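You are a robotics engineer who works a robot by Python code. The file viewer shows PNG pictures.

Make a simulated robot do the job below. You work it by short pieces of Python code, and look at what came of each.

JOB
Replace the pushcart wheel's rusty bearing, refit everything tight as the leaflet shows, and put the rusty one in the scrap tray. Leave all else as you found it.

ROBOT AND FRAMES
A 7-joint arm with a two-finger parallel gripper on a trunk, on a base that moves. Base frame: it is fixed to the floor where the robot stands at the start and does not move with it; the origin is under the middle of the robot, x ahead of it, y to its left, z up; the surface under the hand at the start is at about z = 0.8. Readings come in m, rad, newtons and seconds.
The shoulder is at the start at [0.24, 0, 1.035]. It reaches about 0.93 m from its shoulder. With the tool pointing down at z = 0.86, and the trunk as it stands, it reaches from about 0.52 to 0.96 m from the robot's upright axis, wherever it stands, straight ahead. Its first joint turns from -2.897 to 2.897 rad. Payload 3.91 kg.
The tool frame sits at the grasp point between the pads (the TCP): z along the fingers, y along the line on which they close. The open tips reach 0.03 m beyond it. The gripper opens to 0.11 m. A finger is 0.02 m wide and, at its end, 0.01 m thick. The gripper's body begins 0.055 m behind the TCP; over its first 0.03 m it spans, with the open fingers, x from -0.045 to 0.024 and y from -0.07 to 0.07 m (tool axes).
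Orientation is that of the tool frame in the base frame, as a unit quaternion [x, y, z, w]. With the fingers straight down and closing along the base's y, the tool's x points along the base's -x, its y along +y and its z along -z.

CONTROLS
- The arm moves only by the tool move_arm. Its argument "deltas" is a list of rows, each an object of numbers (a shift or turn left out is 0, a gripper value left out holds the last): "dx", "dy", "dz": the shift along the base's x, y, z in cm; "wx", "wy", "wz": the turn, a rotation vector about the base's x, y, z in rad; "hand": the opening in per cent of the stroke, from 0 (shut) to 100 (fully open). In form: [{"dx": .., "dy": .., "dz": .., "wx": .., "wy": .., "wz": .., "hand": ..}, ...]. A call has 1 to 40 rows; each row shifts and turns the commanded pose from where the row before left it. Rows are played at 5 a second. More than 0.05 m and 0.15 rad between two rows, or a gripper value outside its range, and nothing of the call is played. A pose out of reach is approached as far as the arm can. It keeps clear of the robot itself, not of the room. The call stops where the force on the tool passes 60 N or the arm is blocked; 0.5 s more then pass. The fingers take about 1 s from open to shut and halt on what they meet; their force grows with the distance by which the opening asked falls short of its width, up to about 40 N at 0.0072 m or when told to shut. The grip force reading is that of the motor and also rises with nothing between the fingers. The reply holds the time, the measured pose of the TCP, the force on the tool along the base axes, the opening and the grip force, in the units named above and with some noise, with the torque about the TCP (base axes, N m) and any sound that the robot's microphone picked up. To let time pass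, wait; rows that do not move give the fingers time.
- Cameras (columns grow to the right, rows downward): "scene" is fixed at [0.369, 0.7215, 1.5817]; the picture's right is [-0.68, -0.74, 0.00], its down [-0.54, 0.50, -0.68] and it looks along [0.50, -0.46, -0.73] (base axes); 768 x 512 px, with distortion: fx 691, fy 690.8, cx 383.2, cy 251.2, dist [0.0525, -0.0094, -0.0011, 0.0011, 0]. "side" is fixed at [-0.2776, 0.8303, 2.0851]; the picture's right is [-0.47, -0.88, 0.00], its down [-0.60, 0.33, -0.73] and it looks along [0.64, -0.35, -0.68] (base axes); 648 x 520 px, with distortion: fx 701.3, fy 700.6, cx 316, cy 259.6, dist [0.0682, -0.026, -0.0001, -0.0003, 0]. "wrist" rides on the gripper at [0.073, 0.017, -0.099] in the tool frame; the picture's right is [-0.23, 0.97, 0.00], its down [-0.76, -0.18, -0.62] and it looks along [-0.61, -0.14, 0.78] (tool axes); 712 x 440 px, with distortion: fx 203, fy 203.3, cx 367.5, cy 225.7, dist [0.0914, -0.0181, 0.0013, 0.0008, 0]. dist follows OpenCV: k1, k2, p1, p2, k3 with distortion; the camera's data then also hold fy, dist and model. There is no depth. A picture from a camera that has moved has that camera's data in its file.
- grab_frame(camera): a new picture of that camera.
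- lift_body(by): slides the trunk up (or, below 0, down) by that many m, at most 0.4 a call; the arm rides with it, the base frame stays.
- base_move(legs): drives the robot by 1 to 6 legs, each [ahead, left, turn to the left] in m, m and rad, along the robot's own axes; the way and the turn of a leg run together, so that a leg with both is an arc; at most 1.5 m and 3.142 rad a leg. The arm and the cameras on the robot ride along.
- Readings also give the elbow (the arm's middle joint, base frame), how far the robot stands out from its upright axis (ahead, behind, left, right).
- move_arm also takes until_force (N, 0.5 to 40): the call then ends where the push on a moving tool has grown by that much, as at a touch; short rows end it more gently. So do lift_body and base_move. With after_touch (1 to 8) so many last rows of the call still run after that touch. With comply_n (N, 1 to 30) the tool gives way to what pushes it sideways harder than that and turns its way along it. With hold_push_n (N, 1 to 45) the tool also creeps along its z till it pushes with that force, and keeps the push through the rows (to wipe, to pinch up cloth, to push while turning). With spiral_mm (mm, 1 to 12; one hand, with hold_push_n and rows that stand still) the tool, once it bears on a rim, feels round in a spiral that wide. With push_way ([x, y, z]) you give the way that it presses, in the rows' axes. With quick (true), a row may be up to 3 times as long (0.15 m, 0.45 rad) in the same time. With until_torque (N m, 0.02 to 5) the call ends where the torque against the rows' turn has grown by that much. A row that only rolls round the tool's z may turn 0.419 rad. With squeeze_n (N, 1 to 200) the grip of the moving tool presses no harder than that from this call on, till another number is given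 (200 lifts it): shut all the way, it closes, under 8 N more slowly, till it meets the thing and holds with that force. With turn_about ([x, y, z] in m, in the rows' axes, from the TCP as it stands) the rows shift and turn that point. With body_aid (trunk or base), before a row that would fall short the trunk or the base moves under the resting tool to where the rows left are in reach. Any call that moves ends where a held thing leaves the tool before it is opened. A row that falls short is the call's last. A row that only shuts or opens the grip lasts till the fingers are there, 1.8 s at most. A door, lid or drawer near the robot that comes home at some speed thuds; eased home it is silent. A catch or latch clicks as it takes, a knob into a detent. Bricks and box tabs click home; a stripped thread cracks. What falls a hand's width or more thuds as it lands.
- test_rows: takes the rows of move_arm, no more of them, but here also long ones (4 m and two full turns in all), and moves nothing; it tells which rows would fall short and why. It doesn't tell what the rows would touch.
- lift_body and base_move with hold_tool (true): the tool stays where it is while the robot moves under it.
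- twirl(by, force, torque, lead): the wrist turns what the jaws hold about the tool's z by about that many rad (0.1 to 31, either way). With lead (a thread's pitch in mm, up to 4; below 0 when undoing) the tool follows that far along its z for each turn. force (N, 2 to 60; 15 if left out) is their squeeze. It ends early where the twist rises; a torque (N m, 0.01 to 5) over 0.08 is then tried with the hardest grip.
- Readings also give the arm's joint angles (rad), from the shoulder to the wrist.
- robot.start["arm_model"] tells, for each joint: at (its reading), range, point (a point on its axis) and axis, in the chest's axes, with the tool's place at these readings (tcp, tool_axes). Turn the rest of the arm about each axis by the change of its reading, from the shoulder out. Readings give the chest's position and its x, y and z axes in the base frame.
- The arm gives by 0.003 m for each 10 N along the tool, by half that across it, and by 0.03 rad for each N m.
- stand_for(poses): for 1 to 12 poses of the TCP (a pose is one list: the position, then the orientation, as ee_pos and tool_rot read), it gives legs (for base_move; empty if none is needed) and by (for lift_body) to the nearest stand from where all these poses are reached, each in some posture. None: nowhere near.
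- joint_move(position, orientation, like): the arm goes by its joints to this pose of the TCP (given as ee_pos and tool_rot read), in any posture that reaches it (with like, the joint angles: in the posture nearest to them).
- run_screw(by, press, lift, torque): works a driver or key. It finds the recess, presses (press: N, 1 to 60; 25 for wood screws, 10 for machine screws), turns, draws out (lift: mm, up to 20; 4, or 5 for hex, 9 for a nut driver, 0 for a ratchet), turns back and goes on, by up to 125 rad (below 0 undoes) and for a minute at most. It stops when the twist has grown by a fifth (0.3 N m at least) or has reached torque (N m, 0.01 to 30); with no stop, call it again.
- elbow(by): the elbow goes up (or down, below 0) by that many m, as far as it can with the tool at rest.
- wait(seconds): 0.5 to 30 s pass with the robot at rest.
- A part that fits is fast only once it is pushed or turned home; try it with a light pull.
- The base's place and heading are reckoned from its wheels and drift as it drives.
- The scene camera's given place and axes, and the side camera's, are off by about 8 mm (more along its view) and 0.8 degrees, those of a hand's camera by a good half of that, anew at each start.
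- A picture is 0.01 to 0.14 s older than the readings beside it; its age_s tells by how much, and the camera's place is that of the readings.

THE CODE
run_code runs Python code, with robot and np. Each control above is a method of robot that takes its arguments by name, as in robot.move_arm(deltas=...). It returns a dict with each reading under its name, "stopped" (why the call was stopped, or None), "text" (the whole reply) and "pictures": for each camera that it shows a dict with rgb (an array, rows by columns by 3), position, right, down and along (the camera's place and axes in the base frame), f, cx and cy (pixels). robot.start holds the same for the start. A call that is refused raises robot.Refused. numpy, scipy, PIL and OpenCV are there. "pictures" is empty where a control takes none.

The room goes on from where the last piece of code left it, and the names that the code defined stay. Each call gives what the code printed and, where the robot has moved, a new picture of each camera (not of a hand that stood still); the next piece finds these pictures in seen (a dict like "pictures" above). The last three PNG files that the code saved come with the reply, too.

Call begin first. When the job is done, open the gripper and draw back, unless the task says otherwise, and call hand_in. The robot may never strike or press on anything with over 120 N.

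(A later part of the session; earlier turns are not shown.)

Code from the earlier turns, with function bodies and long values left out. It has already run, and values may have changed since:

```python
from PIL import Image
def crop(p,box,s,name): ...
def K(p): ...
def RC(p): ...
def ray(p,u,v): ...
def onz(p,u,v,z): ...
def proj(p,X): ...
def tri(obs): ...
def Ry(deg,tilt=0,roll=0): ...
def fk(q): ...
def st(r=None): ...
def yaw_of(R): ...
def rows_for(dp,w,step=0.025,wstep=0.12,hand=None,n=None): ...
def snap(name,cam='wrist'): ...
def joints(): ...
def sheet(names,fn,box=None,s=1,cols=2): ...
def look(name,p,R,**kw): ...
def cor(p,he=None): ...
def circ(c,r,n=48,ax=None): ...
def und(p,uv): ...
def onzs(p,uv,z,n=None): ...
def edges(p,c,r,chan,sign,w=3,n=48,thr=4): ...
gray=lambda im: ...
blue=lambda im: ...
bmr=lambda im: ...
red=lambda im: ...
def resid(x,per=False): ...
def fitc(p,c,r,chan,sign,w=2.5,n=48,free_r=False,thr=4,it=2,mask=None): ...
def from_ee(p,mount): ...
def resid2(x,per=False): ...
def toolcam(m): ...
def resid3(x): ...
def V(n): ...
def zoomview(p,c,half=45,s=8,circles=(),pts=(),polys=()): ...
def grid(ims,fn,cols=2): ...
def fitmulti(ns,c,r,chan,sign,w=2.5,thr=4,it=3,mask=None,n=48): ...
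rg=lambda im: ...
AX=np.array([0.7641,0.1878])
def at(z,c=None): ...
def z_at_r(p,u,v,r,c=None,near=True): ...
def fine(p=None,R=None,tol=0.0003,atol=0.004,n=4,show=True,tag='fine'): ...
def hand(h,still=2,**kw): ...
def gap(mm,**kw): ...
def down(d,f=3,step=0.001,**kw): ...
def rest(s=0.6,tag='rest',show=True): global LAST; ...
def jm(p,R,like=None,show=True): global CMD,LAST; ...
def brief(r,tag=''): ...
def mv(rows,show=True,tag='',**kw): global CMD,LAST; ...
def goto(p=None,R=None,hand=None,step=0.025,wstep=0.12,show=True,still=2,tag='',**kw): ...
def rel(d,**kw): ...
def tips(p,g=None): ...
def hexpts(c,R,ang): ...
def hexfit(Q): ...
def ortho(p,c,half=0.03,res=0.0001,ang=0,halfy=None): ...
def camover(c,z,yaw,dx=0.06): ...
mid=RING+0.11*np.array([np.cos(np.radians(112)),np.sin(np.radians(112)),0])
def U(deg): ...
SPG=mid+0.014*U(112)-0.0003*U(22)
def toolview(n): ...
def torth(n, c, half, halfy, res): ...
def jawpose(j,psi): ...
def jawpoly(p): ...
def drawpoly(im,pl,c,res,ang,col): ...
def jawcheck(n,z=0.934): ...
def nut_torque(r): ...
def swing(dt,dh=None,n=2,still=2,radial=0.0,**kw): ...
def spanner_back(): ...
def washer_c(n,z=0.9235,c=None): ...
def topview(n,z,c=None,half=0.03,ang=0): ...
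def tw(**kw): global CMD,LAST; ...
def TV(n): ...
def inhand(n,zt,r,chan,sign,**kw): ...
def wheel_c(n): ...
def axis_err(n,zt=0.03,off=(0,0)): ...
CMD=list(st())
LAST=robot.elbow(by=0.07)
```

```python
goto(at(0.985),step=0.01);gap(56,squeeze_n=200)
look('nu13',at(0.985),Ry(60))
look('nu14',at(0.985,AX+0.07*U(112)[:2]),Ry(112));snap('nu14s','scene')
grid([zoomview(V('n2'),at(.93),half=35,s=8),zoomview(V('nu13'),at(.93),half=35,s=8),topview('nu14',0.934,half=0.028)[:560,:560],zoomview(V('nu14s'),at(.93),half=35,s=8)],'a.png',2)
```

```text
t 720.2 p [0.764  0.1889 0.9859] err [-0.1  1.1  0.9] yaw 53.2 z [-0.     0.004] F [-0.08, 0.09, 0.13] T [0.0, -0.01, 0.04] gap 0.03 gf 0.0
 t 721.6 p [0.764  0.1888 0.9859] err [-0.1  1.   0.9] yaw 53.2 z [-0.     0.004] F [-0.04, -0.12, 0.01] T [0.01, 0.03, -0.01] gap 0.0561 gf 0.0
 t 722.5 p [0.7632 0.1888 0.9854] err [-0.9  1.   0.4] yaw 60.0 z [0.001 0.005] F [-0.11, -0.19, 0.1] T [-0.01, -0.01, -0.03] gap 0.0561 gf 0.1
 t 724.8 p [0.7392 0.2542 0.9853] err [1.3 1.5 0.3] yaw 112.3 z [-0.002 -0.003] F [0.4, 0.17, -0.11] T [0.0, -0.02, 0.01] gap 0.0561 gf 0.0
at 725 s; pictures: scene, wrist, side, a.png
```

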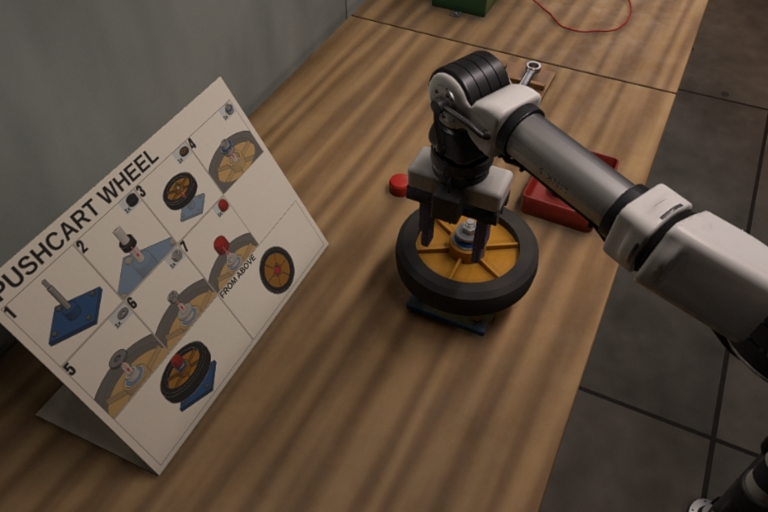

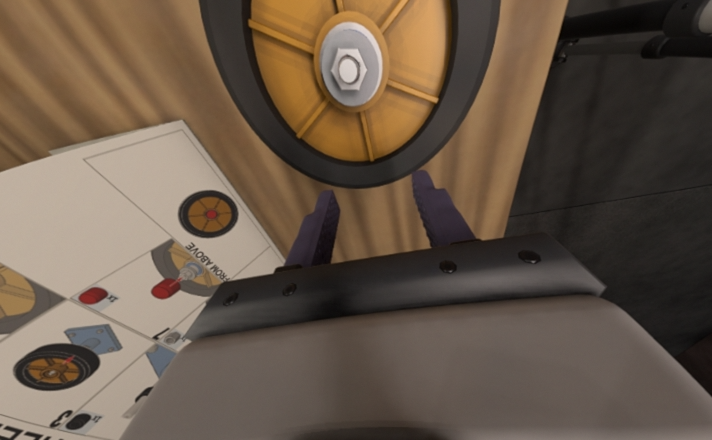

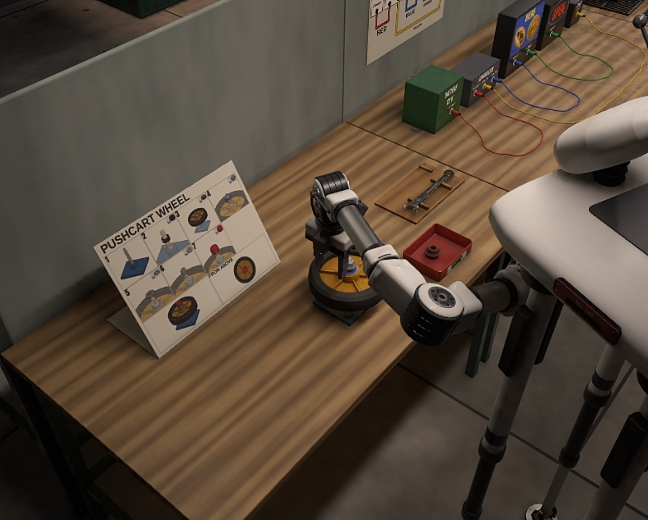

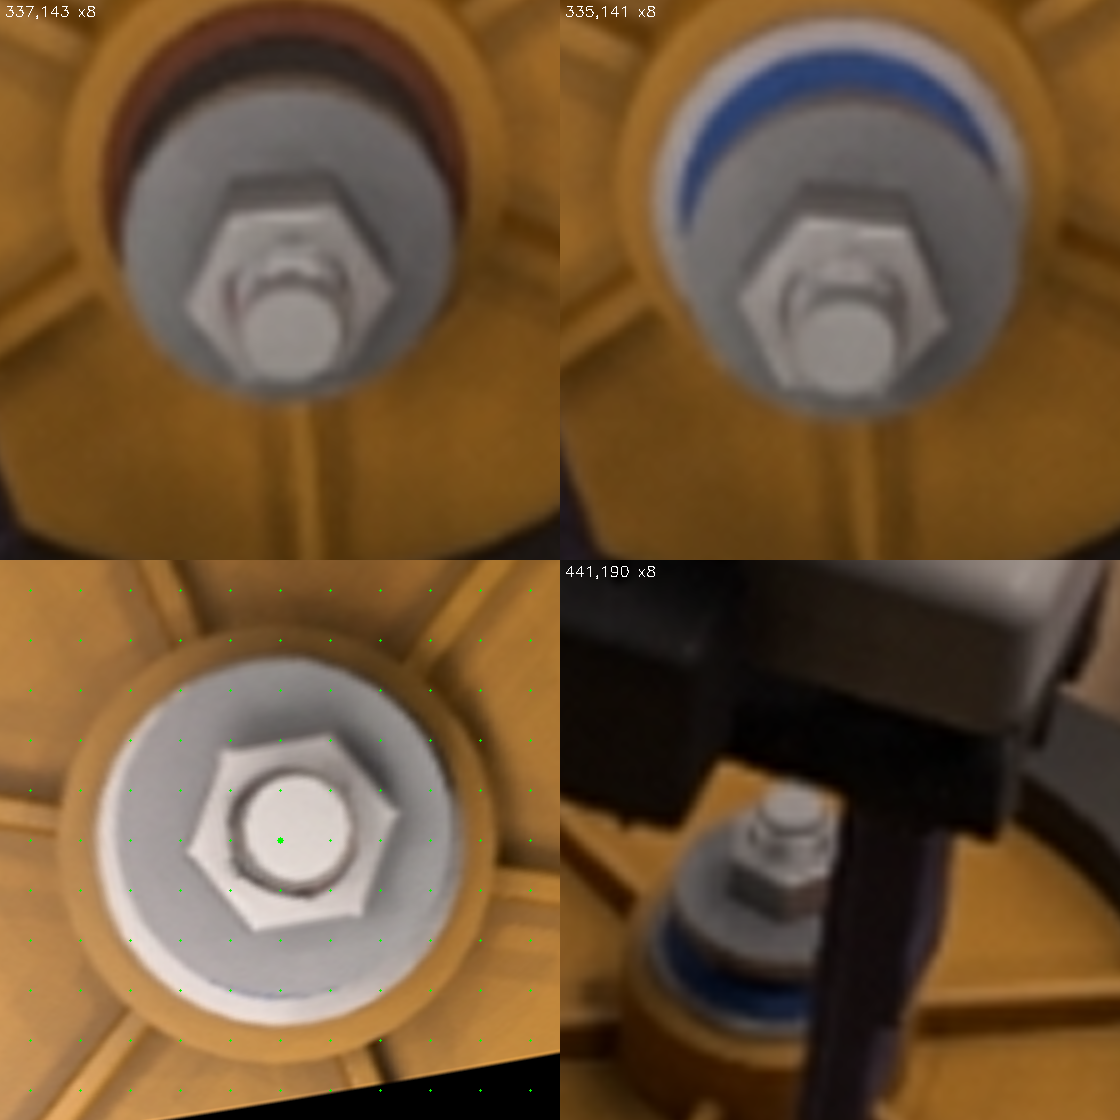

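```python
NUTANG=10.1
goto(at(1.02),Ry(150));goto([0.9,0.0,1.02],Ry(220));goto([SPG[0],SPG[1],0.98],Ry(292),hand=36);goto([SPG[0],SPG[1],0.89]);
jm([SPG[0],SPG[1],0.865],Ry(292));rest();snap('s13');joints()
Image.fromarray(np.vstack([ortho(V(n),[mid[0],mid[1],0.823],0.14,0.0002,ang=112,halfy=0.04) for n in ('s6','s13')])).save('b.png')
```

```text
t 726.5 p [0.7628 0.1876 1.0198] err [-1.3 -0.2 -0.2] yaw 150.0 z [-0.003  0.005] F [-0.1, -0.44, 0.26] T [0.01, -0.02, -0.01] gap 0.0561 gf 0.0
 t 729.3 p [0.8997 0.0009 1.0176] err [-0.3  0.9 -2.4] yaw -139.9 z [0. 0.] F [0.09, -0.44, -0.2] T [0.02, -0.04, 0.02] gap 0.0561 gf 0.1
 t 732.1 p [ 1.002  -0.2096  0.9815] err [1.1 1.8 1.5] yaw -68.0 z [-0.002  0.001] F [0.32, -0.34, -0.07] T [-0.02, 0.04, 0.0] gap 0.0399 gf 0.0
 t 733.3 p [ 0.9979 -0.21    0.8908] err [-3.   1.4  0.8] yaw -68.1 z [-0.002  0.001] F [0.21, -0.29, -0.57] T [0.01, 0.0, -0.04] gap 0.0399 gf 0.1
jm t 734.0 p [ 1.0017 -0.211   0.8651] err [0.8 0.4 0.1] yaw -68.1 z [-0.001  0.003] F [-0.5, -0.2, -0.5] T [0.02, 0.02, -0.04] gap 0.0399 gf 0.0
rest t 734.6 p [ 1.0019 -0.2107  0.865 ] err [1.  0.7 0. ] yaw -68.1 z [-0.002  0.001] F [-0.04, 0.02, -0.02] T [0.01, 0.01, -0.03] gap 0.0399 gf 0.1
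[-0.504, 1.827, 1.77, 1.471, 1.292, 1.407, -2.871] [0.7569, 0.0499, 1.1176] [0.3345, -0.0874, 1.035] [0.1939, -0.0907, -0.001]
at 735 s; pictures: scene, wrist, side, b.png
```

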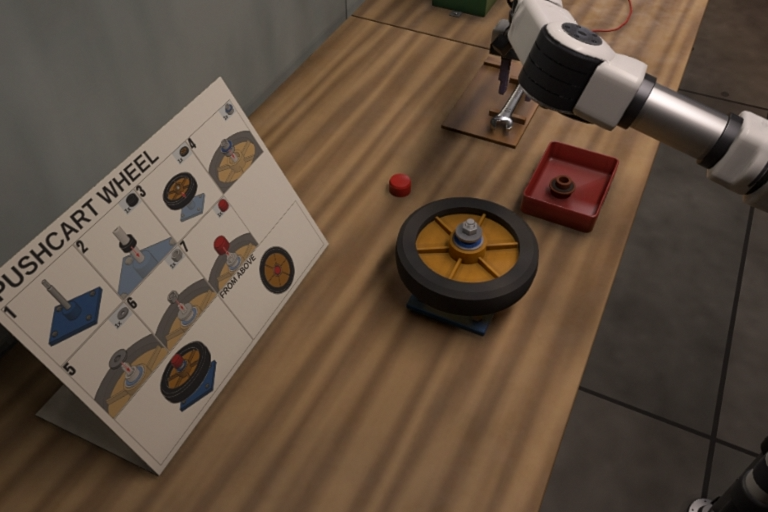

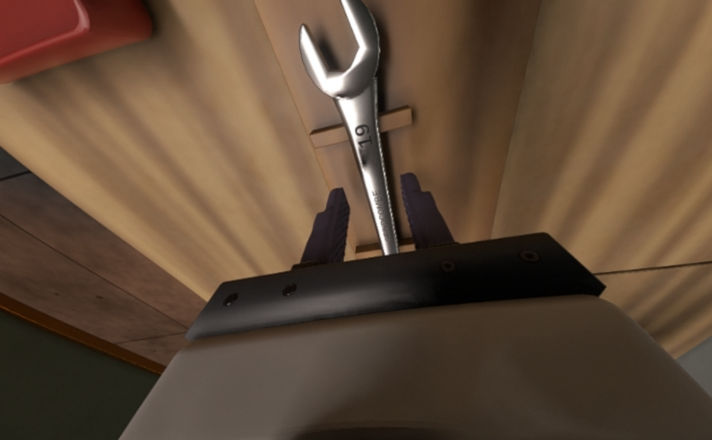

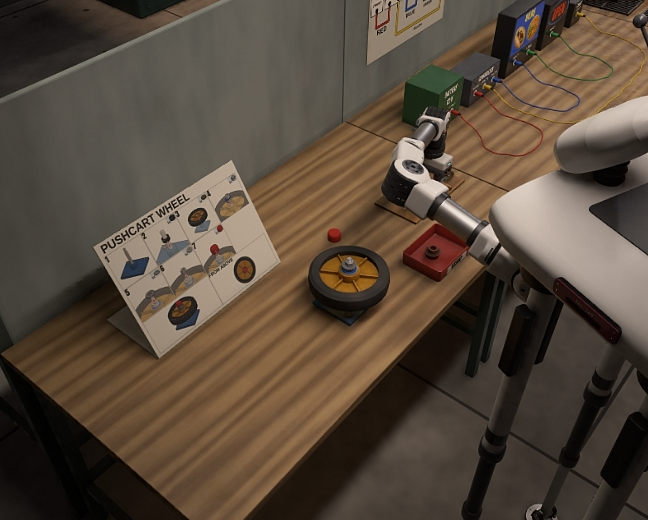

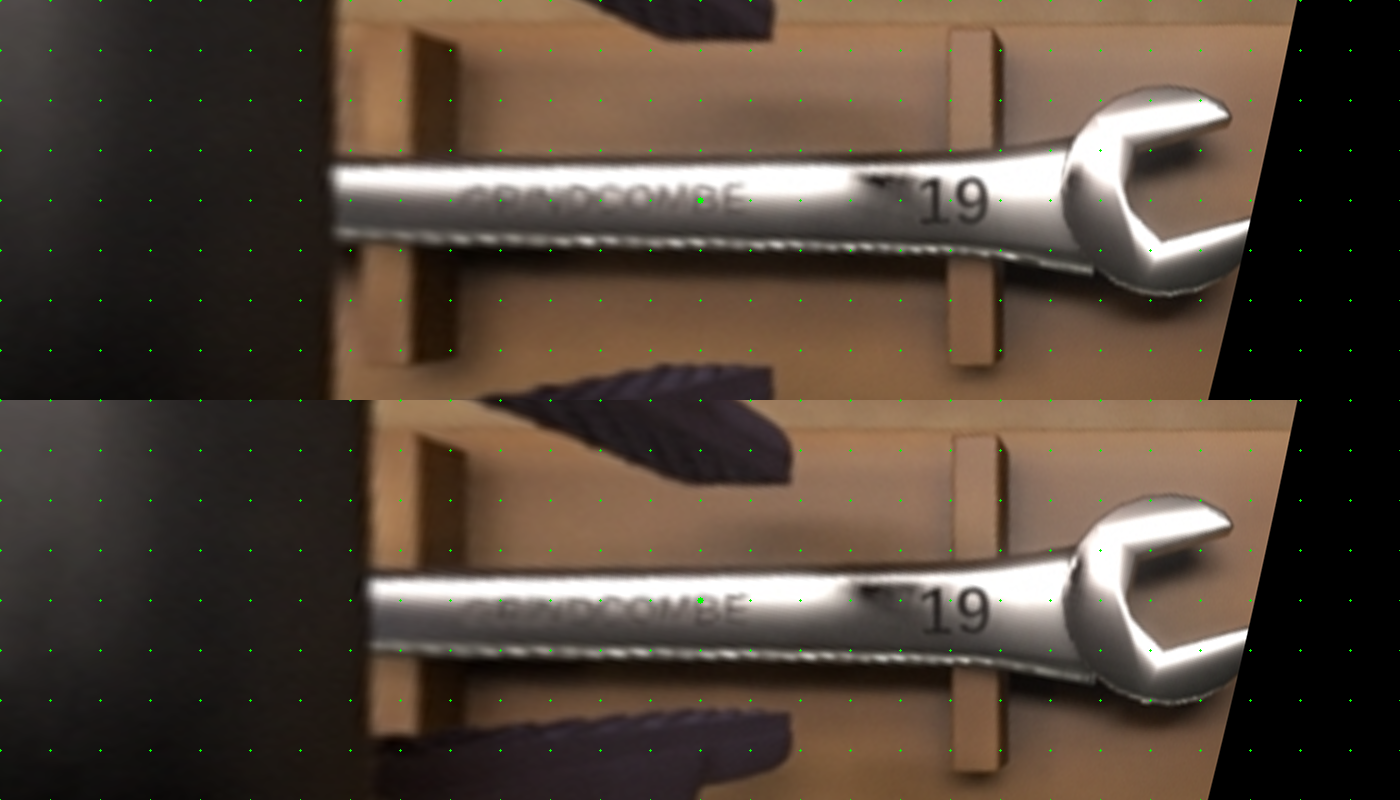

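```python
rel(0.0014*U(22)+[0,0,-0.01],step=0.005)
goto([CMD[0][0],CMD[0][1],0.8425],step=0.003,until_force=4)
hand(0,still=3,squeeze_n=200);snap('s14');SPPOSE2=st()
rel([0,0,0.03],step=0.005,still=3);snap('s15')
Image.fromarray(np.vstack([torth(n,[0.04,0,0.019],0.07,0.025,0.0001) for n in ('s9','s15')])).save('b.png')
```

```text
t 735.7 p [ 1.0028 -0.2102  0.8552] err [0.6 0.6 0.2] yaw -68.2 z [-0.001  0.003] F [0.13, 0.14, -0.23] T [-0.01, 0.0, 0.0] gap 0.0399 gf 0.0
 t 737.3 p [ 1.0024 -0.2115  0.8414] err [ 0.2 -0.7 -1.1] yaw -68.2 z [-0.001  0.003] F [-0.23, -0.06, -0.2] T [0.0, -0.02, 0.01] gap 0.0399 gf 0.1
 t 738.7 p [ 1.0025 -0.2115  0.8414] err [ 0.3 -0.7 -1.1] yaw -68.2 z [-0.001  0.003] F [0.12, 0.08, -0.07] T [-0.02, -0.03, 0.01] gap 0.019 gf 40.3
 t 740.8 p [ 1.0026 -0.2123  0.8728] err [ 0.4 -1.5  0.3] yaw -68.2 z [-0.001  0.003] F [-0.05, -0.21, -1.65] T [0.0, 0.0, 0.03] gap 0.019 gf 40.2
at 741 s; pictures: scene, wrist, side, b.png
```

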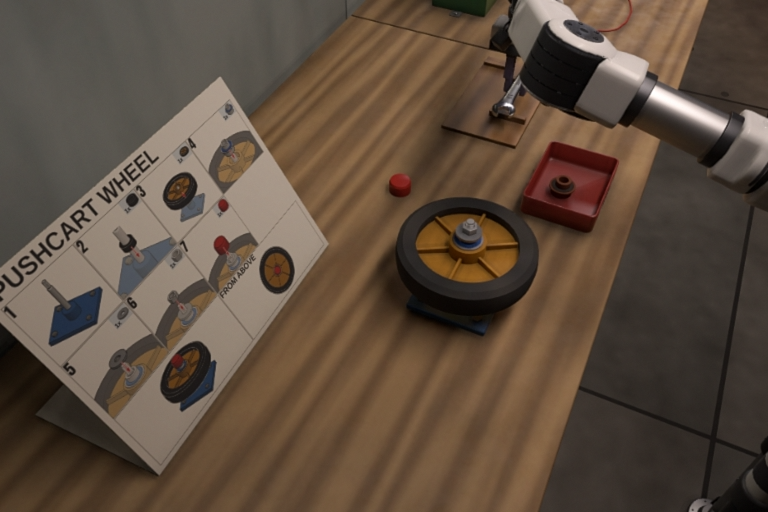

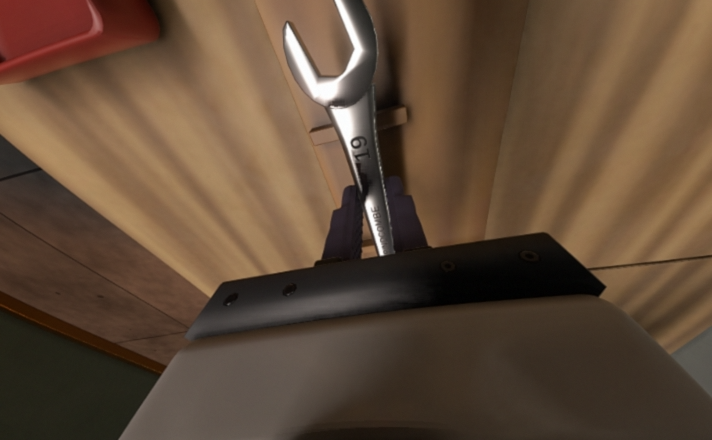

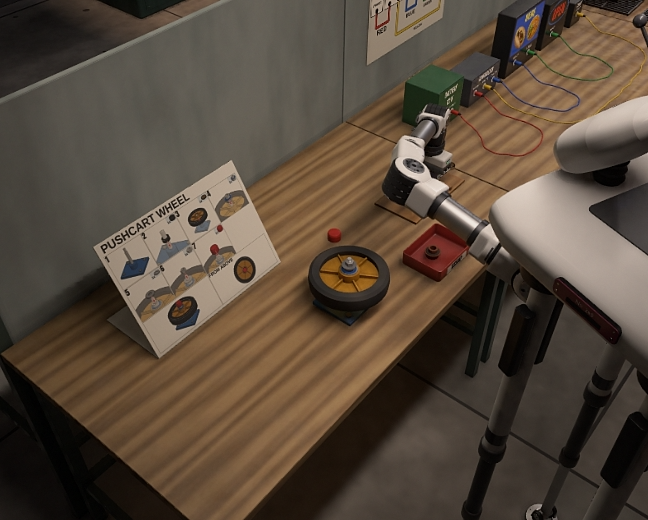

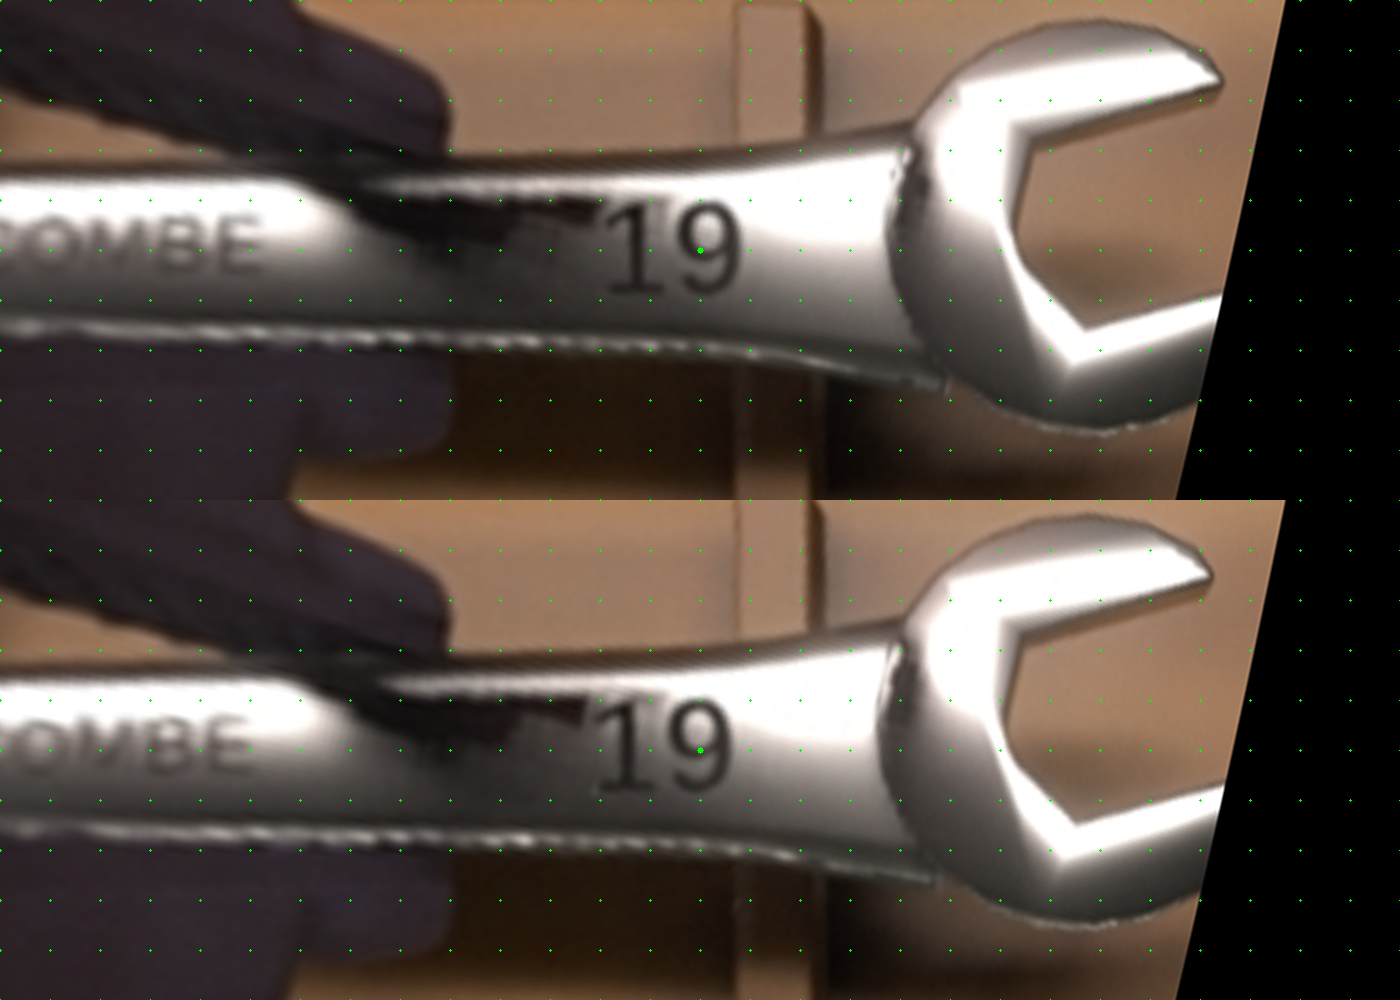

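```python
JT=np.array([0.0812,-0.0040,0.0214]);JA=194.8
PSI=NUTANG-JA+480;ANG=PSI+JA;print(PSI)
goto([CMD[0][0],CMD[0][1],1.01],step=0.02)
p,R=jawpose(at(0.985),PSI);goto(p,R,step=0.02,wstep=0.08);joints()
p,R=jawpose(at(0.954),PSI);goto(p+[0,0,0.012],R,step=0.01);jm(p,R);rest();snap('k0')
print(fitc(V('k0'),at(0.9235),0.0182,blue,-1,w=3))
grid([jawcheck('k0'),jawcheck('k0',0.9575)],'a.png')
```

```text
295.29999999999995
 t 742.7 p [ 1.0026 -0.2109  1.0098] err [ 0.4 -0.1 -0.2] yaw -68.2 z [-0.002  0.004] F [-0.53, -0.28, -0.88] T [0.04, 0.01, 0.02] gap 0.019 gf 39.7
 t 747.2 p [0.8032 0.1156 1.0066] err [ 0.8 -0.5  0.2] yaw -64.7 z [-0.002  0.004] F [-0.18, 0.17, -1.61] T [-0.01, 0.01, -0.03] gap 0.019 gf 40.3
[-1.562, 1.894, 1.297, 1.972, 1.166, 1.686, -2.489] [0.4677, 0.2508, 1.1585] [0.3347, -0.0874, 1.0346] [0.1939, -0.0907, -0.001]
 t 748.1 p [0.8004 0.1156 0.9879] err [-2.  -0.5  0.5] yaw -64.7 z [-0.002  0.004] F [0.22, -0.2, -2.2] T [-0.01, 0.0, 0.0] gap 0.019 gf 40.2
jm t 748.9 p [0.8045 0.1157 0.9759] err [ 2.1 -0.4  0.5] yaw -64.7 z [-0.002  0.004] F [0.5, -0.5, -1.4] T [0.03, 0.0, -0.03] gap 0.019 gf 40.3
rest t 749.5 p [0.8044 0.1157 0.9759] err [ 2.  -0.4  0.5] yaw -64.7 z [-0.002  0.004] F [0.32, -0.43, -1.93] T [0.05, -0.03, 0.0] gap 0.019 gf 40.1
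(array([0.7643, 0.1864, 0.9235]), 0.0182, 13, 0.35)
at 749 s; pictures: scene, wrist, side, a.png
```

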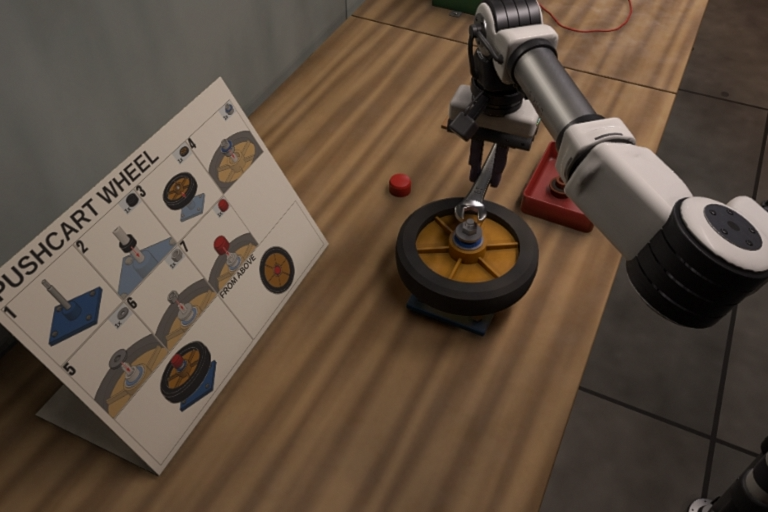

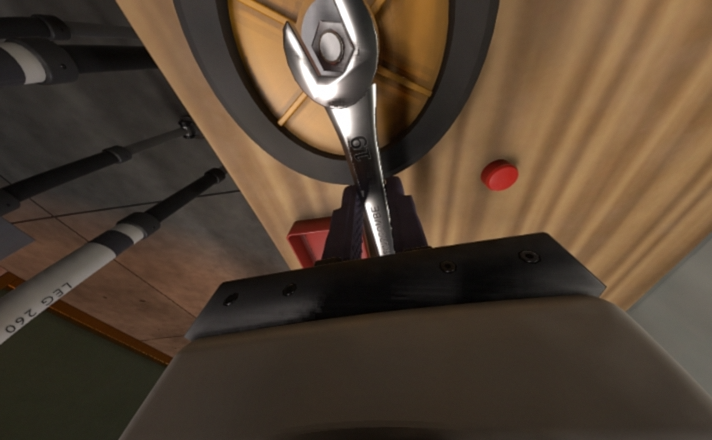

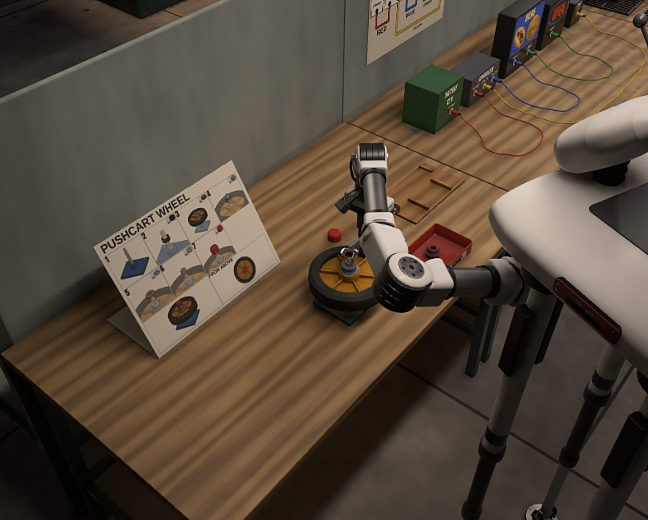

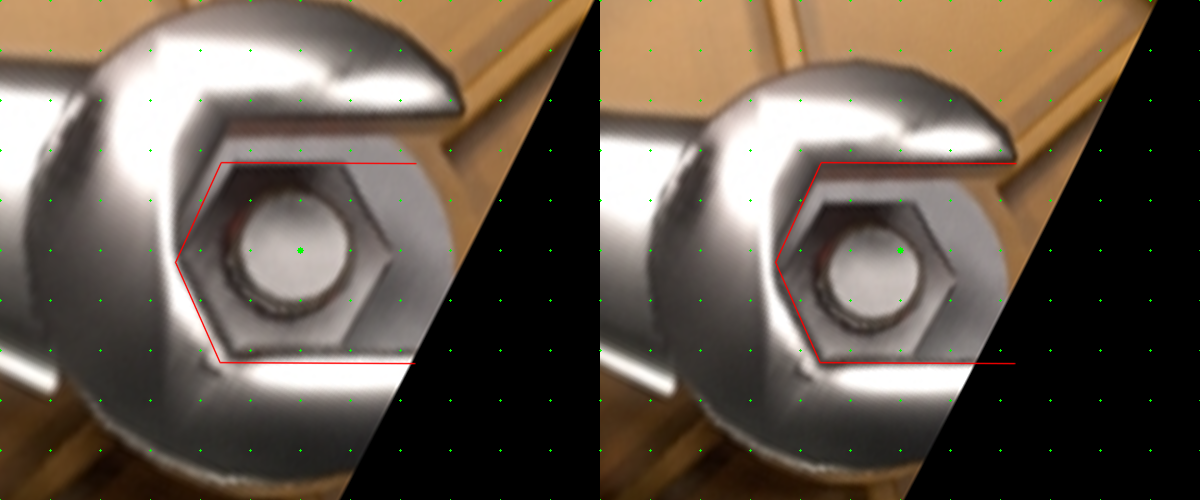

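```python
rel(0.0005*U(ANG+90)-0.026*U(ANG),step=0.01)
rel([0,0,0.9284-0.954],step=0.003,until_force=2.5)
rel(0.006*U(ANG),step=0.001,until_force=2.5,still=3);snap('k1');snap('k1s','scene')
grid([jawcheck('k1'),zoomview(V('k1s'),at(.93),half=25,s=12)[50:550]],'a.png')
```

```text
t 750.5 p [0.8189 0.097  0.9754] err [0.1 1.1 0. ] yaw -64.7 z [-0.002  0.004] F [-0.23, -0.54, -1.81] T [0.01, 0.05, -0.01] gap 0.019 gf 39.4
 t 752.9 p [0.82   0.0966 0.9495] err [ 1.2  0.7 -0.3] yaw -64.7 z [-0.002  0.004] F [-0.06, -0.03, -1.58] T [0.02, 0.02, 0.01] gap 0.019 gf 40.3
 t 755.1 p [0.8149 0.1    0.9504] err [-0.  -0.5  0.6] yaw -64.7 z [-0.002  0.004] F [-0.13, -0.15, -1.39] T [0.03, -0.02, 0.04] gap 0.019 gf 39.9
at 755 s; pictures: scene, wrist, side, a.png
```

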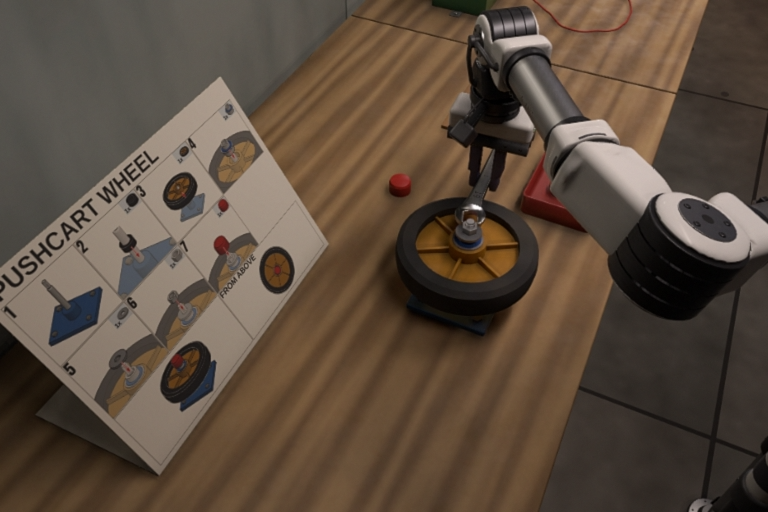

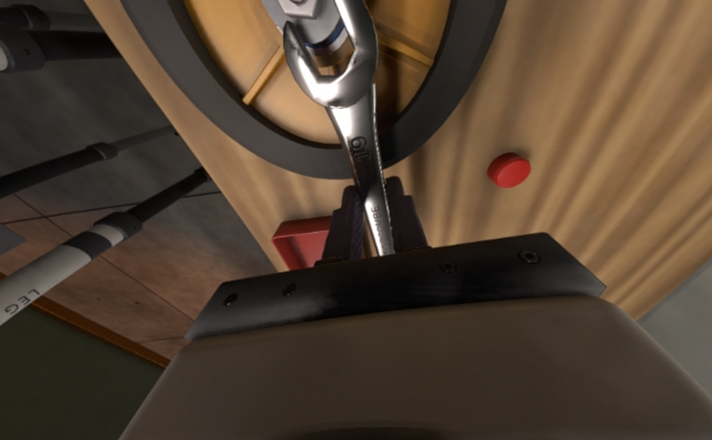

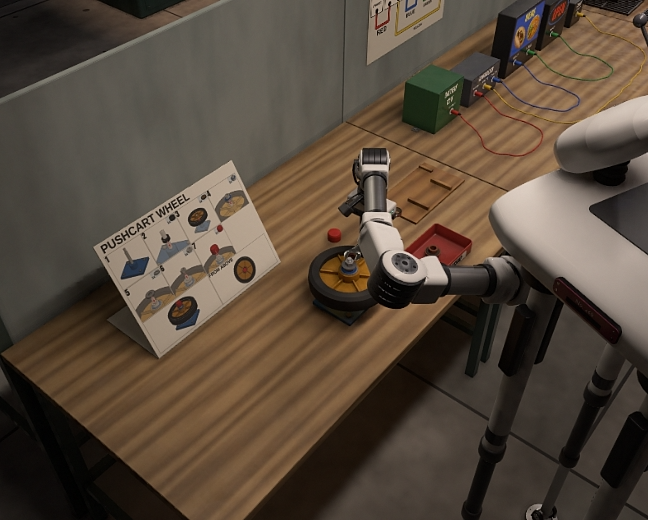

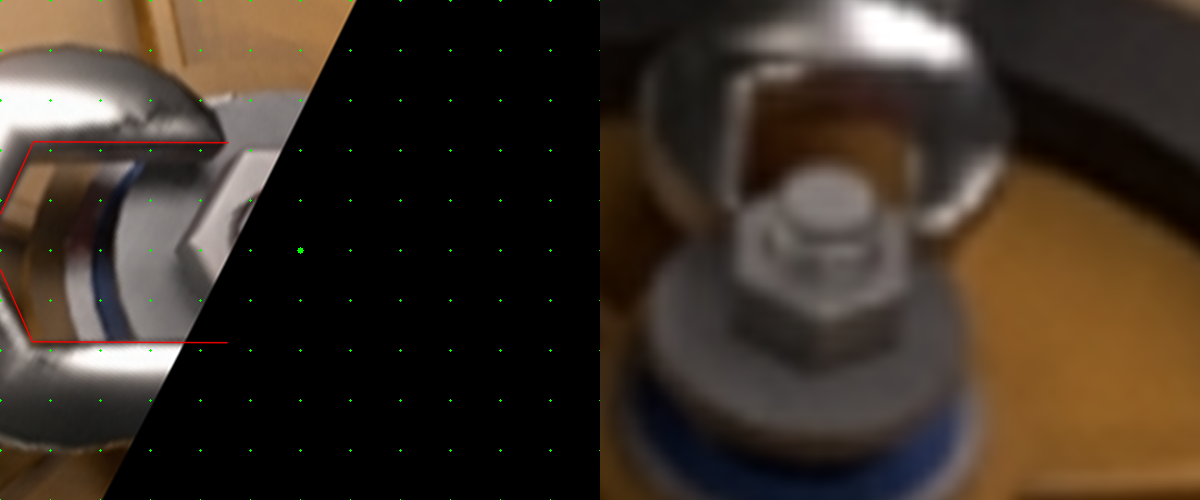

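```python
rel(0.022*U(ANG),step=0.001,until_force=6,still=0);rest();snap('k2');snap('k2s','scene')
grid([jawcheck('k2'),zoomview(V('k2s'),at(.93),half=25,s=12)[50:550]],'a.png')
```

```text
t 760.6 p [0.8038 0.1157 0.9499] err [1.  0.8 0.1] yaw -64.9 z [-0.002 -0.003] F [0.9, -1.8, -1.9] T [-0.05, -0.02, 0.03] gap 0.019 gf 40.0
   >> stopped in row 23: the force on the tool changed by as much as was asked; the commanded pose now lies on the row's line, as far along as the tool got
rest t 761.2 p [0.8038 0.1156 0.95  ] err [1.  0.7 0.2] yaw -64.9 z [-0.002 -0.003] F [0.53, -1.36, -2.17] T [-0.06, -0.01, 0.02] gap 0.019 gf 39.5
at 761 s; pictures: scene, wrist, side, a.png
```

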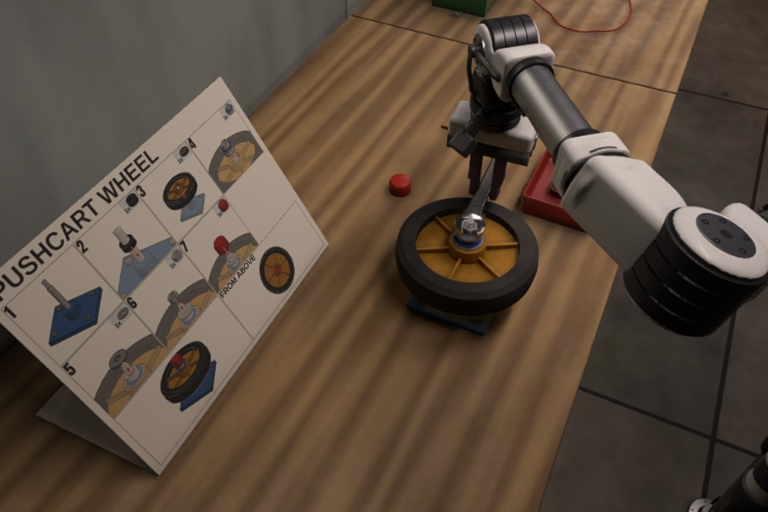

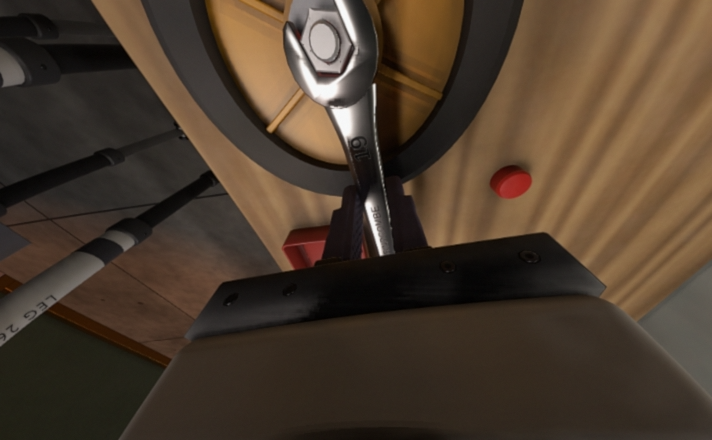

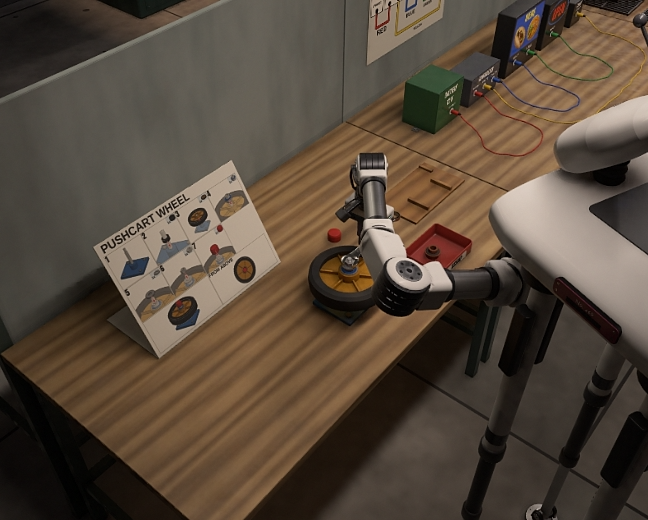

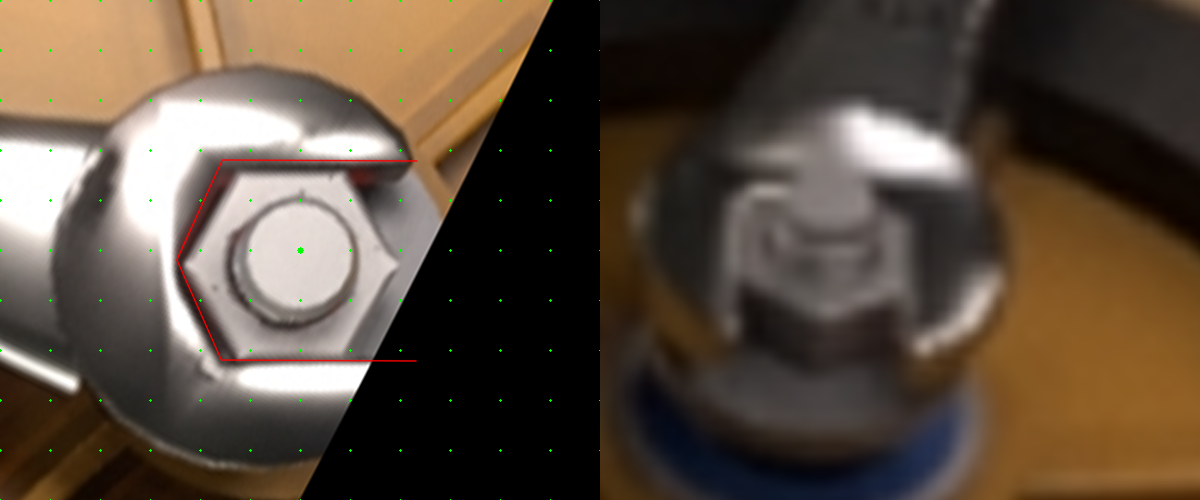

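```python
PIV=(CMD[0]+CMD[1].apply(JT))[:2];print(PIV)
T=np.zeros(3)
for i in range(20):
    M,F,T,r=swing(-1.5,-1.5 if T[2]<0.3 else -0.7)
    if np.linalg.norm(F)>30 or r['stopped'] or abs(M)>1.5: break
snap('k3');snap('k3s','scene')
grid([jawcheck('k3'),zoomview(V('k3s'),at(.93),half=25,s=12)[50:550]],'a.png')
```

```text
[0.7645 0.1866]
yaw 293.7 pos 296.2 r 0.0824 z 0.9502 | M 0.08 Ftan 1.4 Frad 2.7 Fz -1.5 Tz -0.04 Txy [-0.01  0.02] gap 0.0190 []
yaw 292.6 pos 294.8 r 0.0821 z 0.9504 | M 0.07 Ftan 0.6 Frad 2.2 Fz -1.9 Tz 0.02 Txy [-0.08 -0.03] gap 0.0190 []
yaw 291.0 pos 293.8 r 0.0813 z 0.9498 | M 0.55 Ftan 3.1 Frad 3.5 Fz -0.7 Tz 0.29 Txy [-0.14 -0.06] gap 0.0190 []
yaw 289.8 pos 292.3 r 0.0809 z 0.9506 | M 0.60 Ftan 3.4 Frad 1.2 Fz 0.0 Tz 0.32 Txy [-0.12  0.08] gap 0.0190 []
yaw 289.0 pos 291.2 r 0.0820 z 0.9509 | M 0.72 Ftan 6.1 Frad 0.4 Fz 0.6 Tz 0.22 Txy [-0.11  0.02] gap 0.0190 []
yaw 287.3 pos 289.4 r 0.0822 z 0.9509 | M 0.75 Ftan 6.9 Frad 1.9 Fz -0.5 Tz 0.18 Txy [-0.05  0.06] gap 0.0190 []
yaw 286.3 pos 289.9 r 0.0818 z 0.9520 | M 0.72 Ftan 6.1 Frad 1.8 Fz -0.2 Tz 0.22 Txy [-0.08  0.05] gap 0.0190 []
yaw 284.5 pos 287.0 r 0.0819 z 0.9505 | M 0.83 Ftan 6.9 Frad 1.1 Fz 0.4 Tz 0.26 Txy [-0.08  0.04] gap 0.0190 []
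yaw 283.2 pos 286.7 r 0.0818 z 0.9513 | M 0.89 Ftan 8.0 Frad 3.5 Fz 2.2 Tz 0.23 Txy [-0.01  0.05] gap 0.0190 []
yaw 281.8 pos 284.5 r 0.0820 z 0.9517 | M 0.92 Ftan 7.5 Frad 3.8 Fz 3.2 Tz 0.31 Txy [-0.02 -0.06] gap 0.0190 []
yaw 281.1 pos 283.9 r 0.0827 z 0.9511 | M 0.98 Ftan 9.5 Frad 3.5 Fz 0.9 Tz 0.20 Txy [-0.08 -0.05] gap 0.0190 []
yaw 279.4 pos 282.3 r 0.0817 z 0.9516 | M 1.04 Ftan 9.5 Frad 2.5 Fz 1.7 Tz 0.26 Txy [-0.03 -0.17] gap 0.0190 []
yaw 278.0 pos 280.3 r 0.0819 z 0.9513 | M 1.12 Ftan 9.2 Frad 2.1 Fz -0.1 Tz 0.36 Txy [ 0.05 -0.08] gap 0.0190 []
yaw 277.1 pos 279.5 r 0.0820 z 0.9516 | M 1.19 Ftan 11.5 Frad 0.6 Fz -1.1 Tz 0.24 Txy [-0.05 -0.26] gap 0.0190 []
yaw 275.6 pos 279.1 r 0.0828 z 0.9528 | M 1.20 Ftan 11.5 Frad 3.2 Fz -0.8 Tz 0.24 Txy [ 0.   -0.26] gap 0.0190 []
yaw 273.8 pos 277.0 r 0.0824 z 0.9515 | M 1.22 Ftan 12.9 Frad 4.0 Fz 1.4 Tz 0.16 Txy [ 0.09 -0.19] gap 0.0190 []
yaw 272.6 pos 275.6 r 0.0814 z 0.9504 | M 1.13 Ftan 12.8 Frad 2.7 Fz 1.9 Tz 0.08 Txy [ 0.03 -0.21] gap 0.0190 []
yaw 271.5 pos 273.9 r 0.0824 z 0.9521 | M 1.62 Ftan 15.4 Frad 3.2 Fz -0.3 Tz 0.35 Txy [-0.02 -0.25] gap 0.0190 []
at 778 s; pictures: scene, wrist, side, a.png
```

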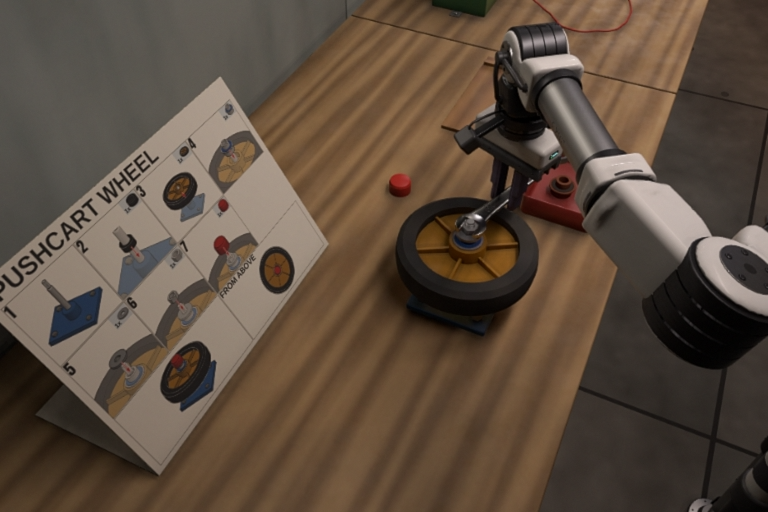

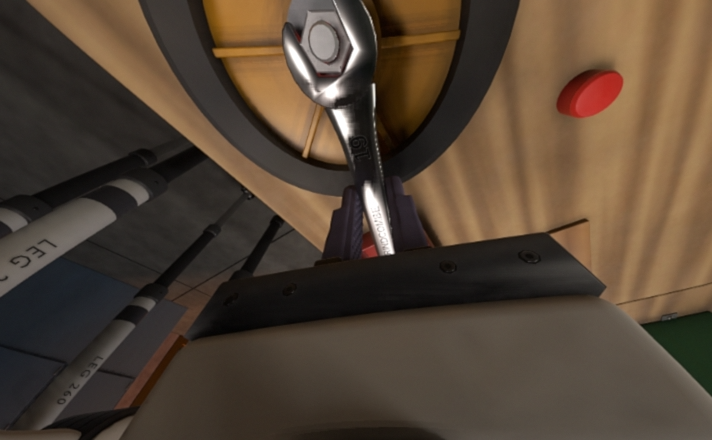

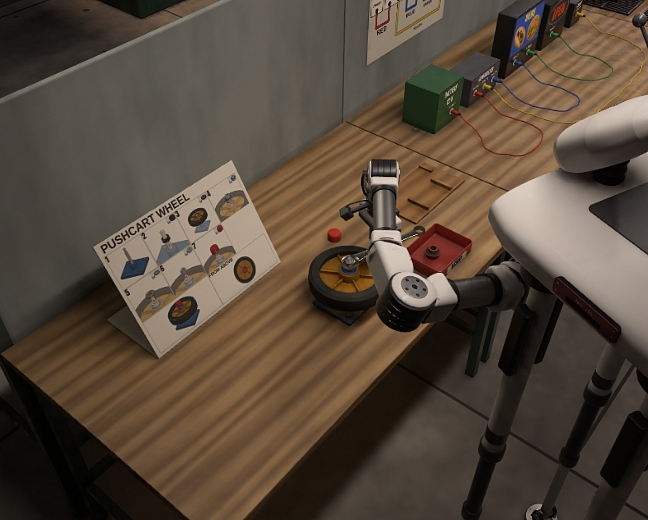

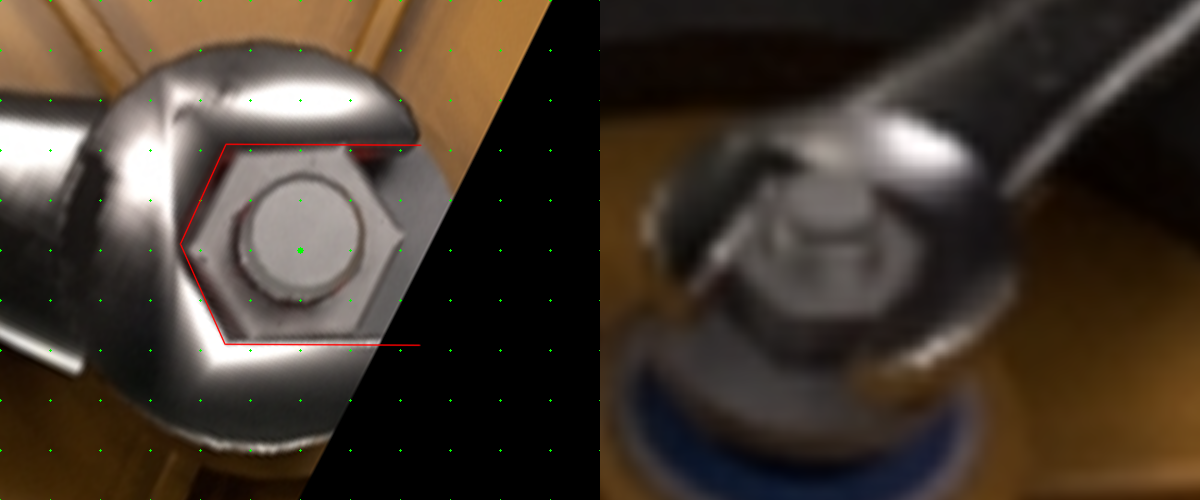

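```python
rest(1.0);print(nut_torque(LAST)[0])
M,F,T,r=swing(-0.7,-0.4)
rest(1.0);print(nut_torque(LAST)[0]);snap('k4')
grid([jawcheck('k3'),jawcheck('k4')],'a.png')
```

```text
rest t 778.6 p [0.7696 0.1056 0.952 ] err [3.5 0.3 2.2] yaw -88.5 z [0.008 0.   ] F [15.5, -2.51, -0.24] T [0.01, -0.25, 0.34] gap 0.019 gf 40.3
1.6002950000000002
yaw 271.0 pos 273.7 r 0.0824 z 0.9519 | M 1.81 Ftan 16.9 Frad 5.4 Fz 1.6 Tz 0.42 Txy [ 0.08 -0.24] gap 0.0191 []
rest t 780.5 p [0.7694 0.1056 0.9519] err [4.3 0.3 2.1] yaw -89.0 z [0.013 0.002] F [16.97, -4.5, 1.49] T [0.09, -0.21, 0.39] gap 0.0191 gf 40.1
1.761084
at 781 s; pictures: scene, wrist, side, a.png
```

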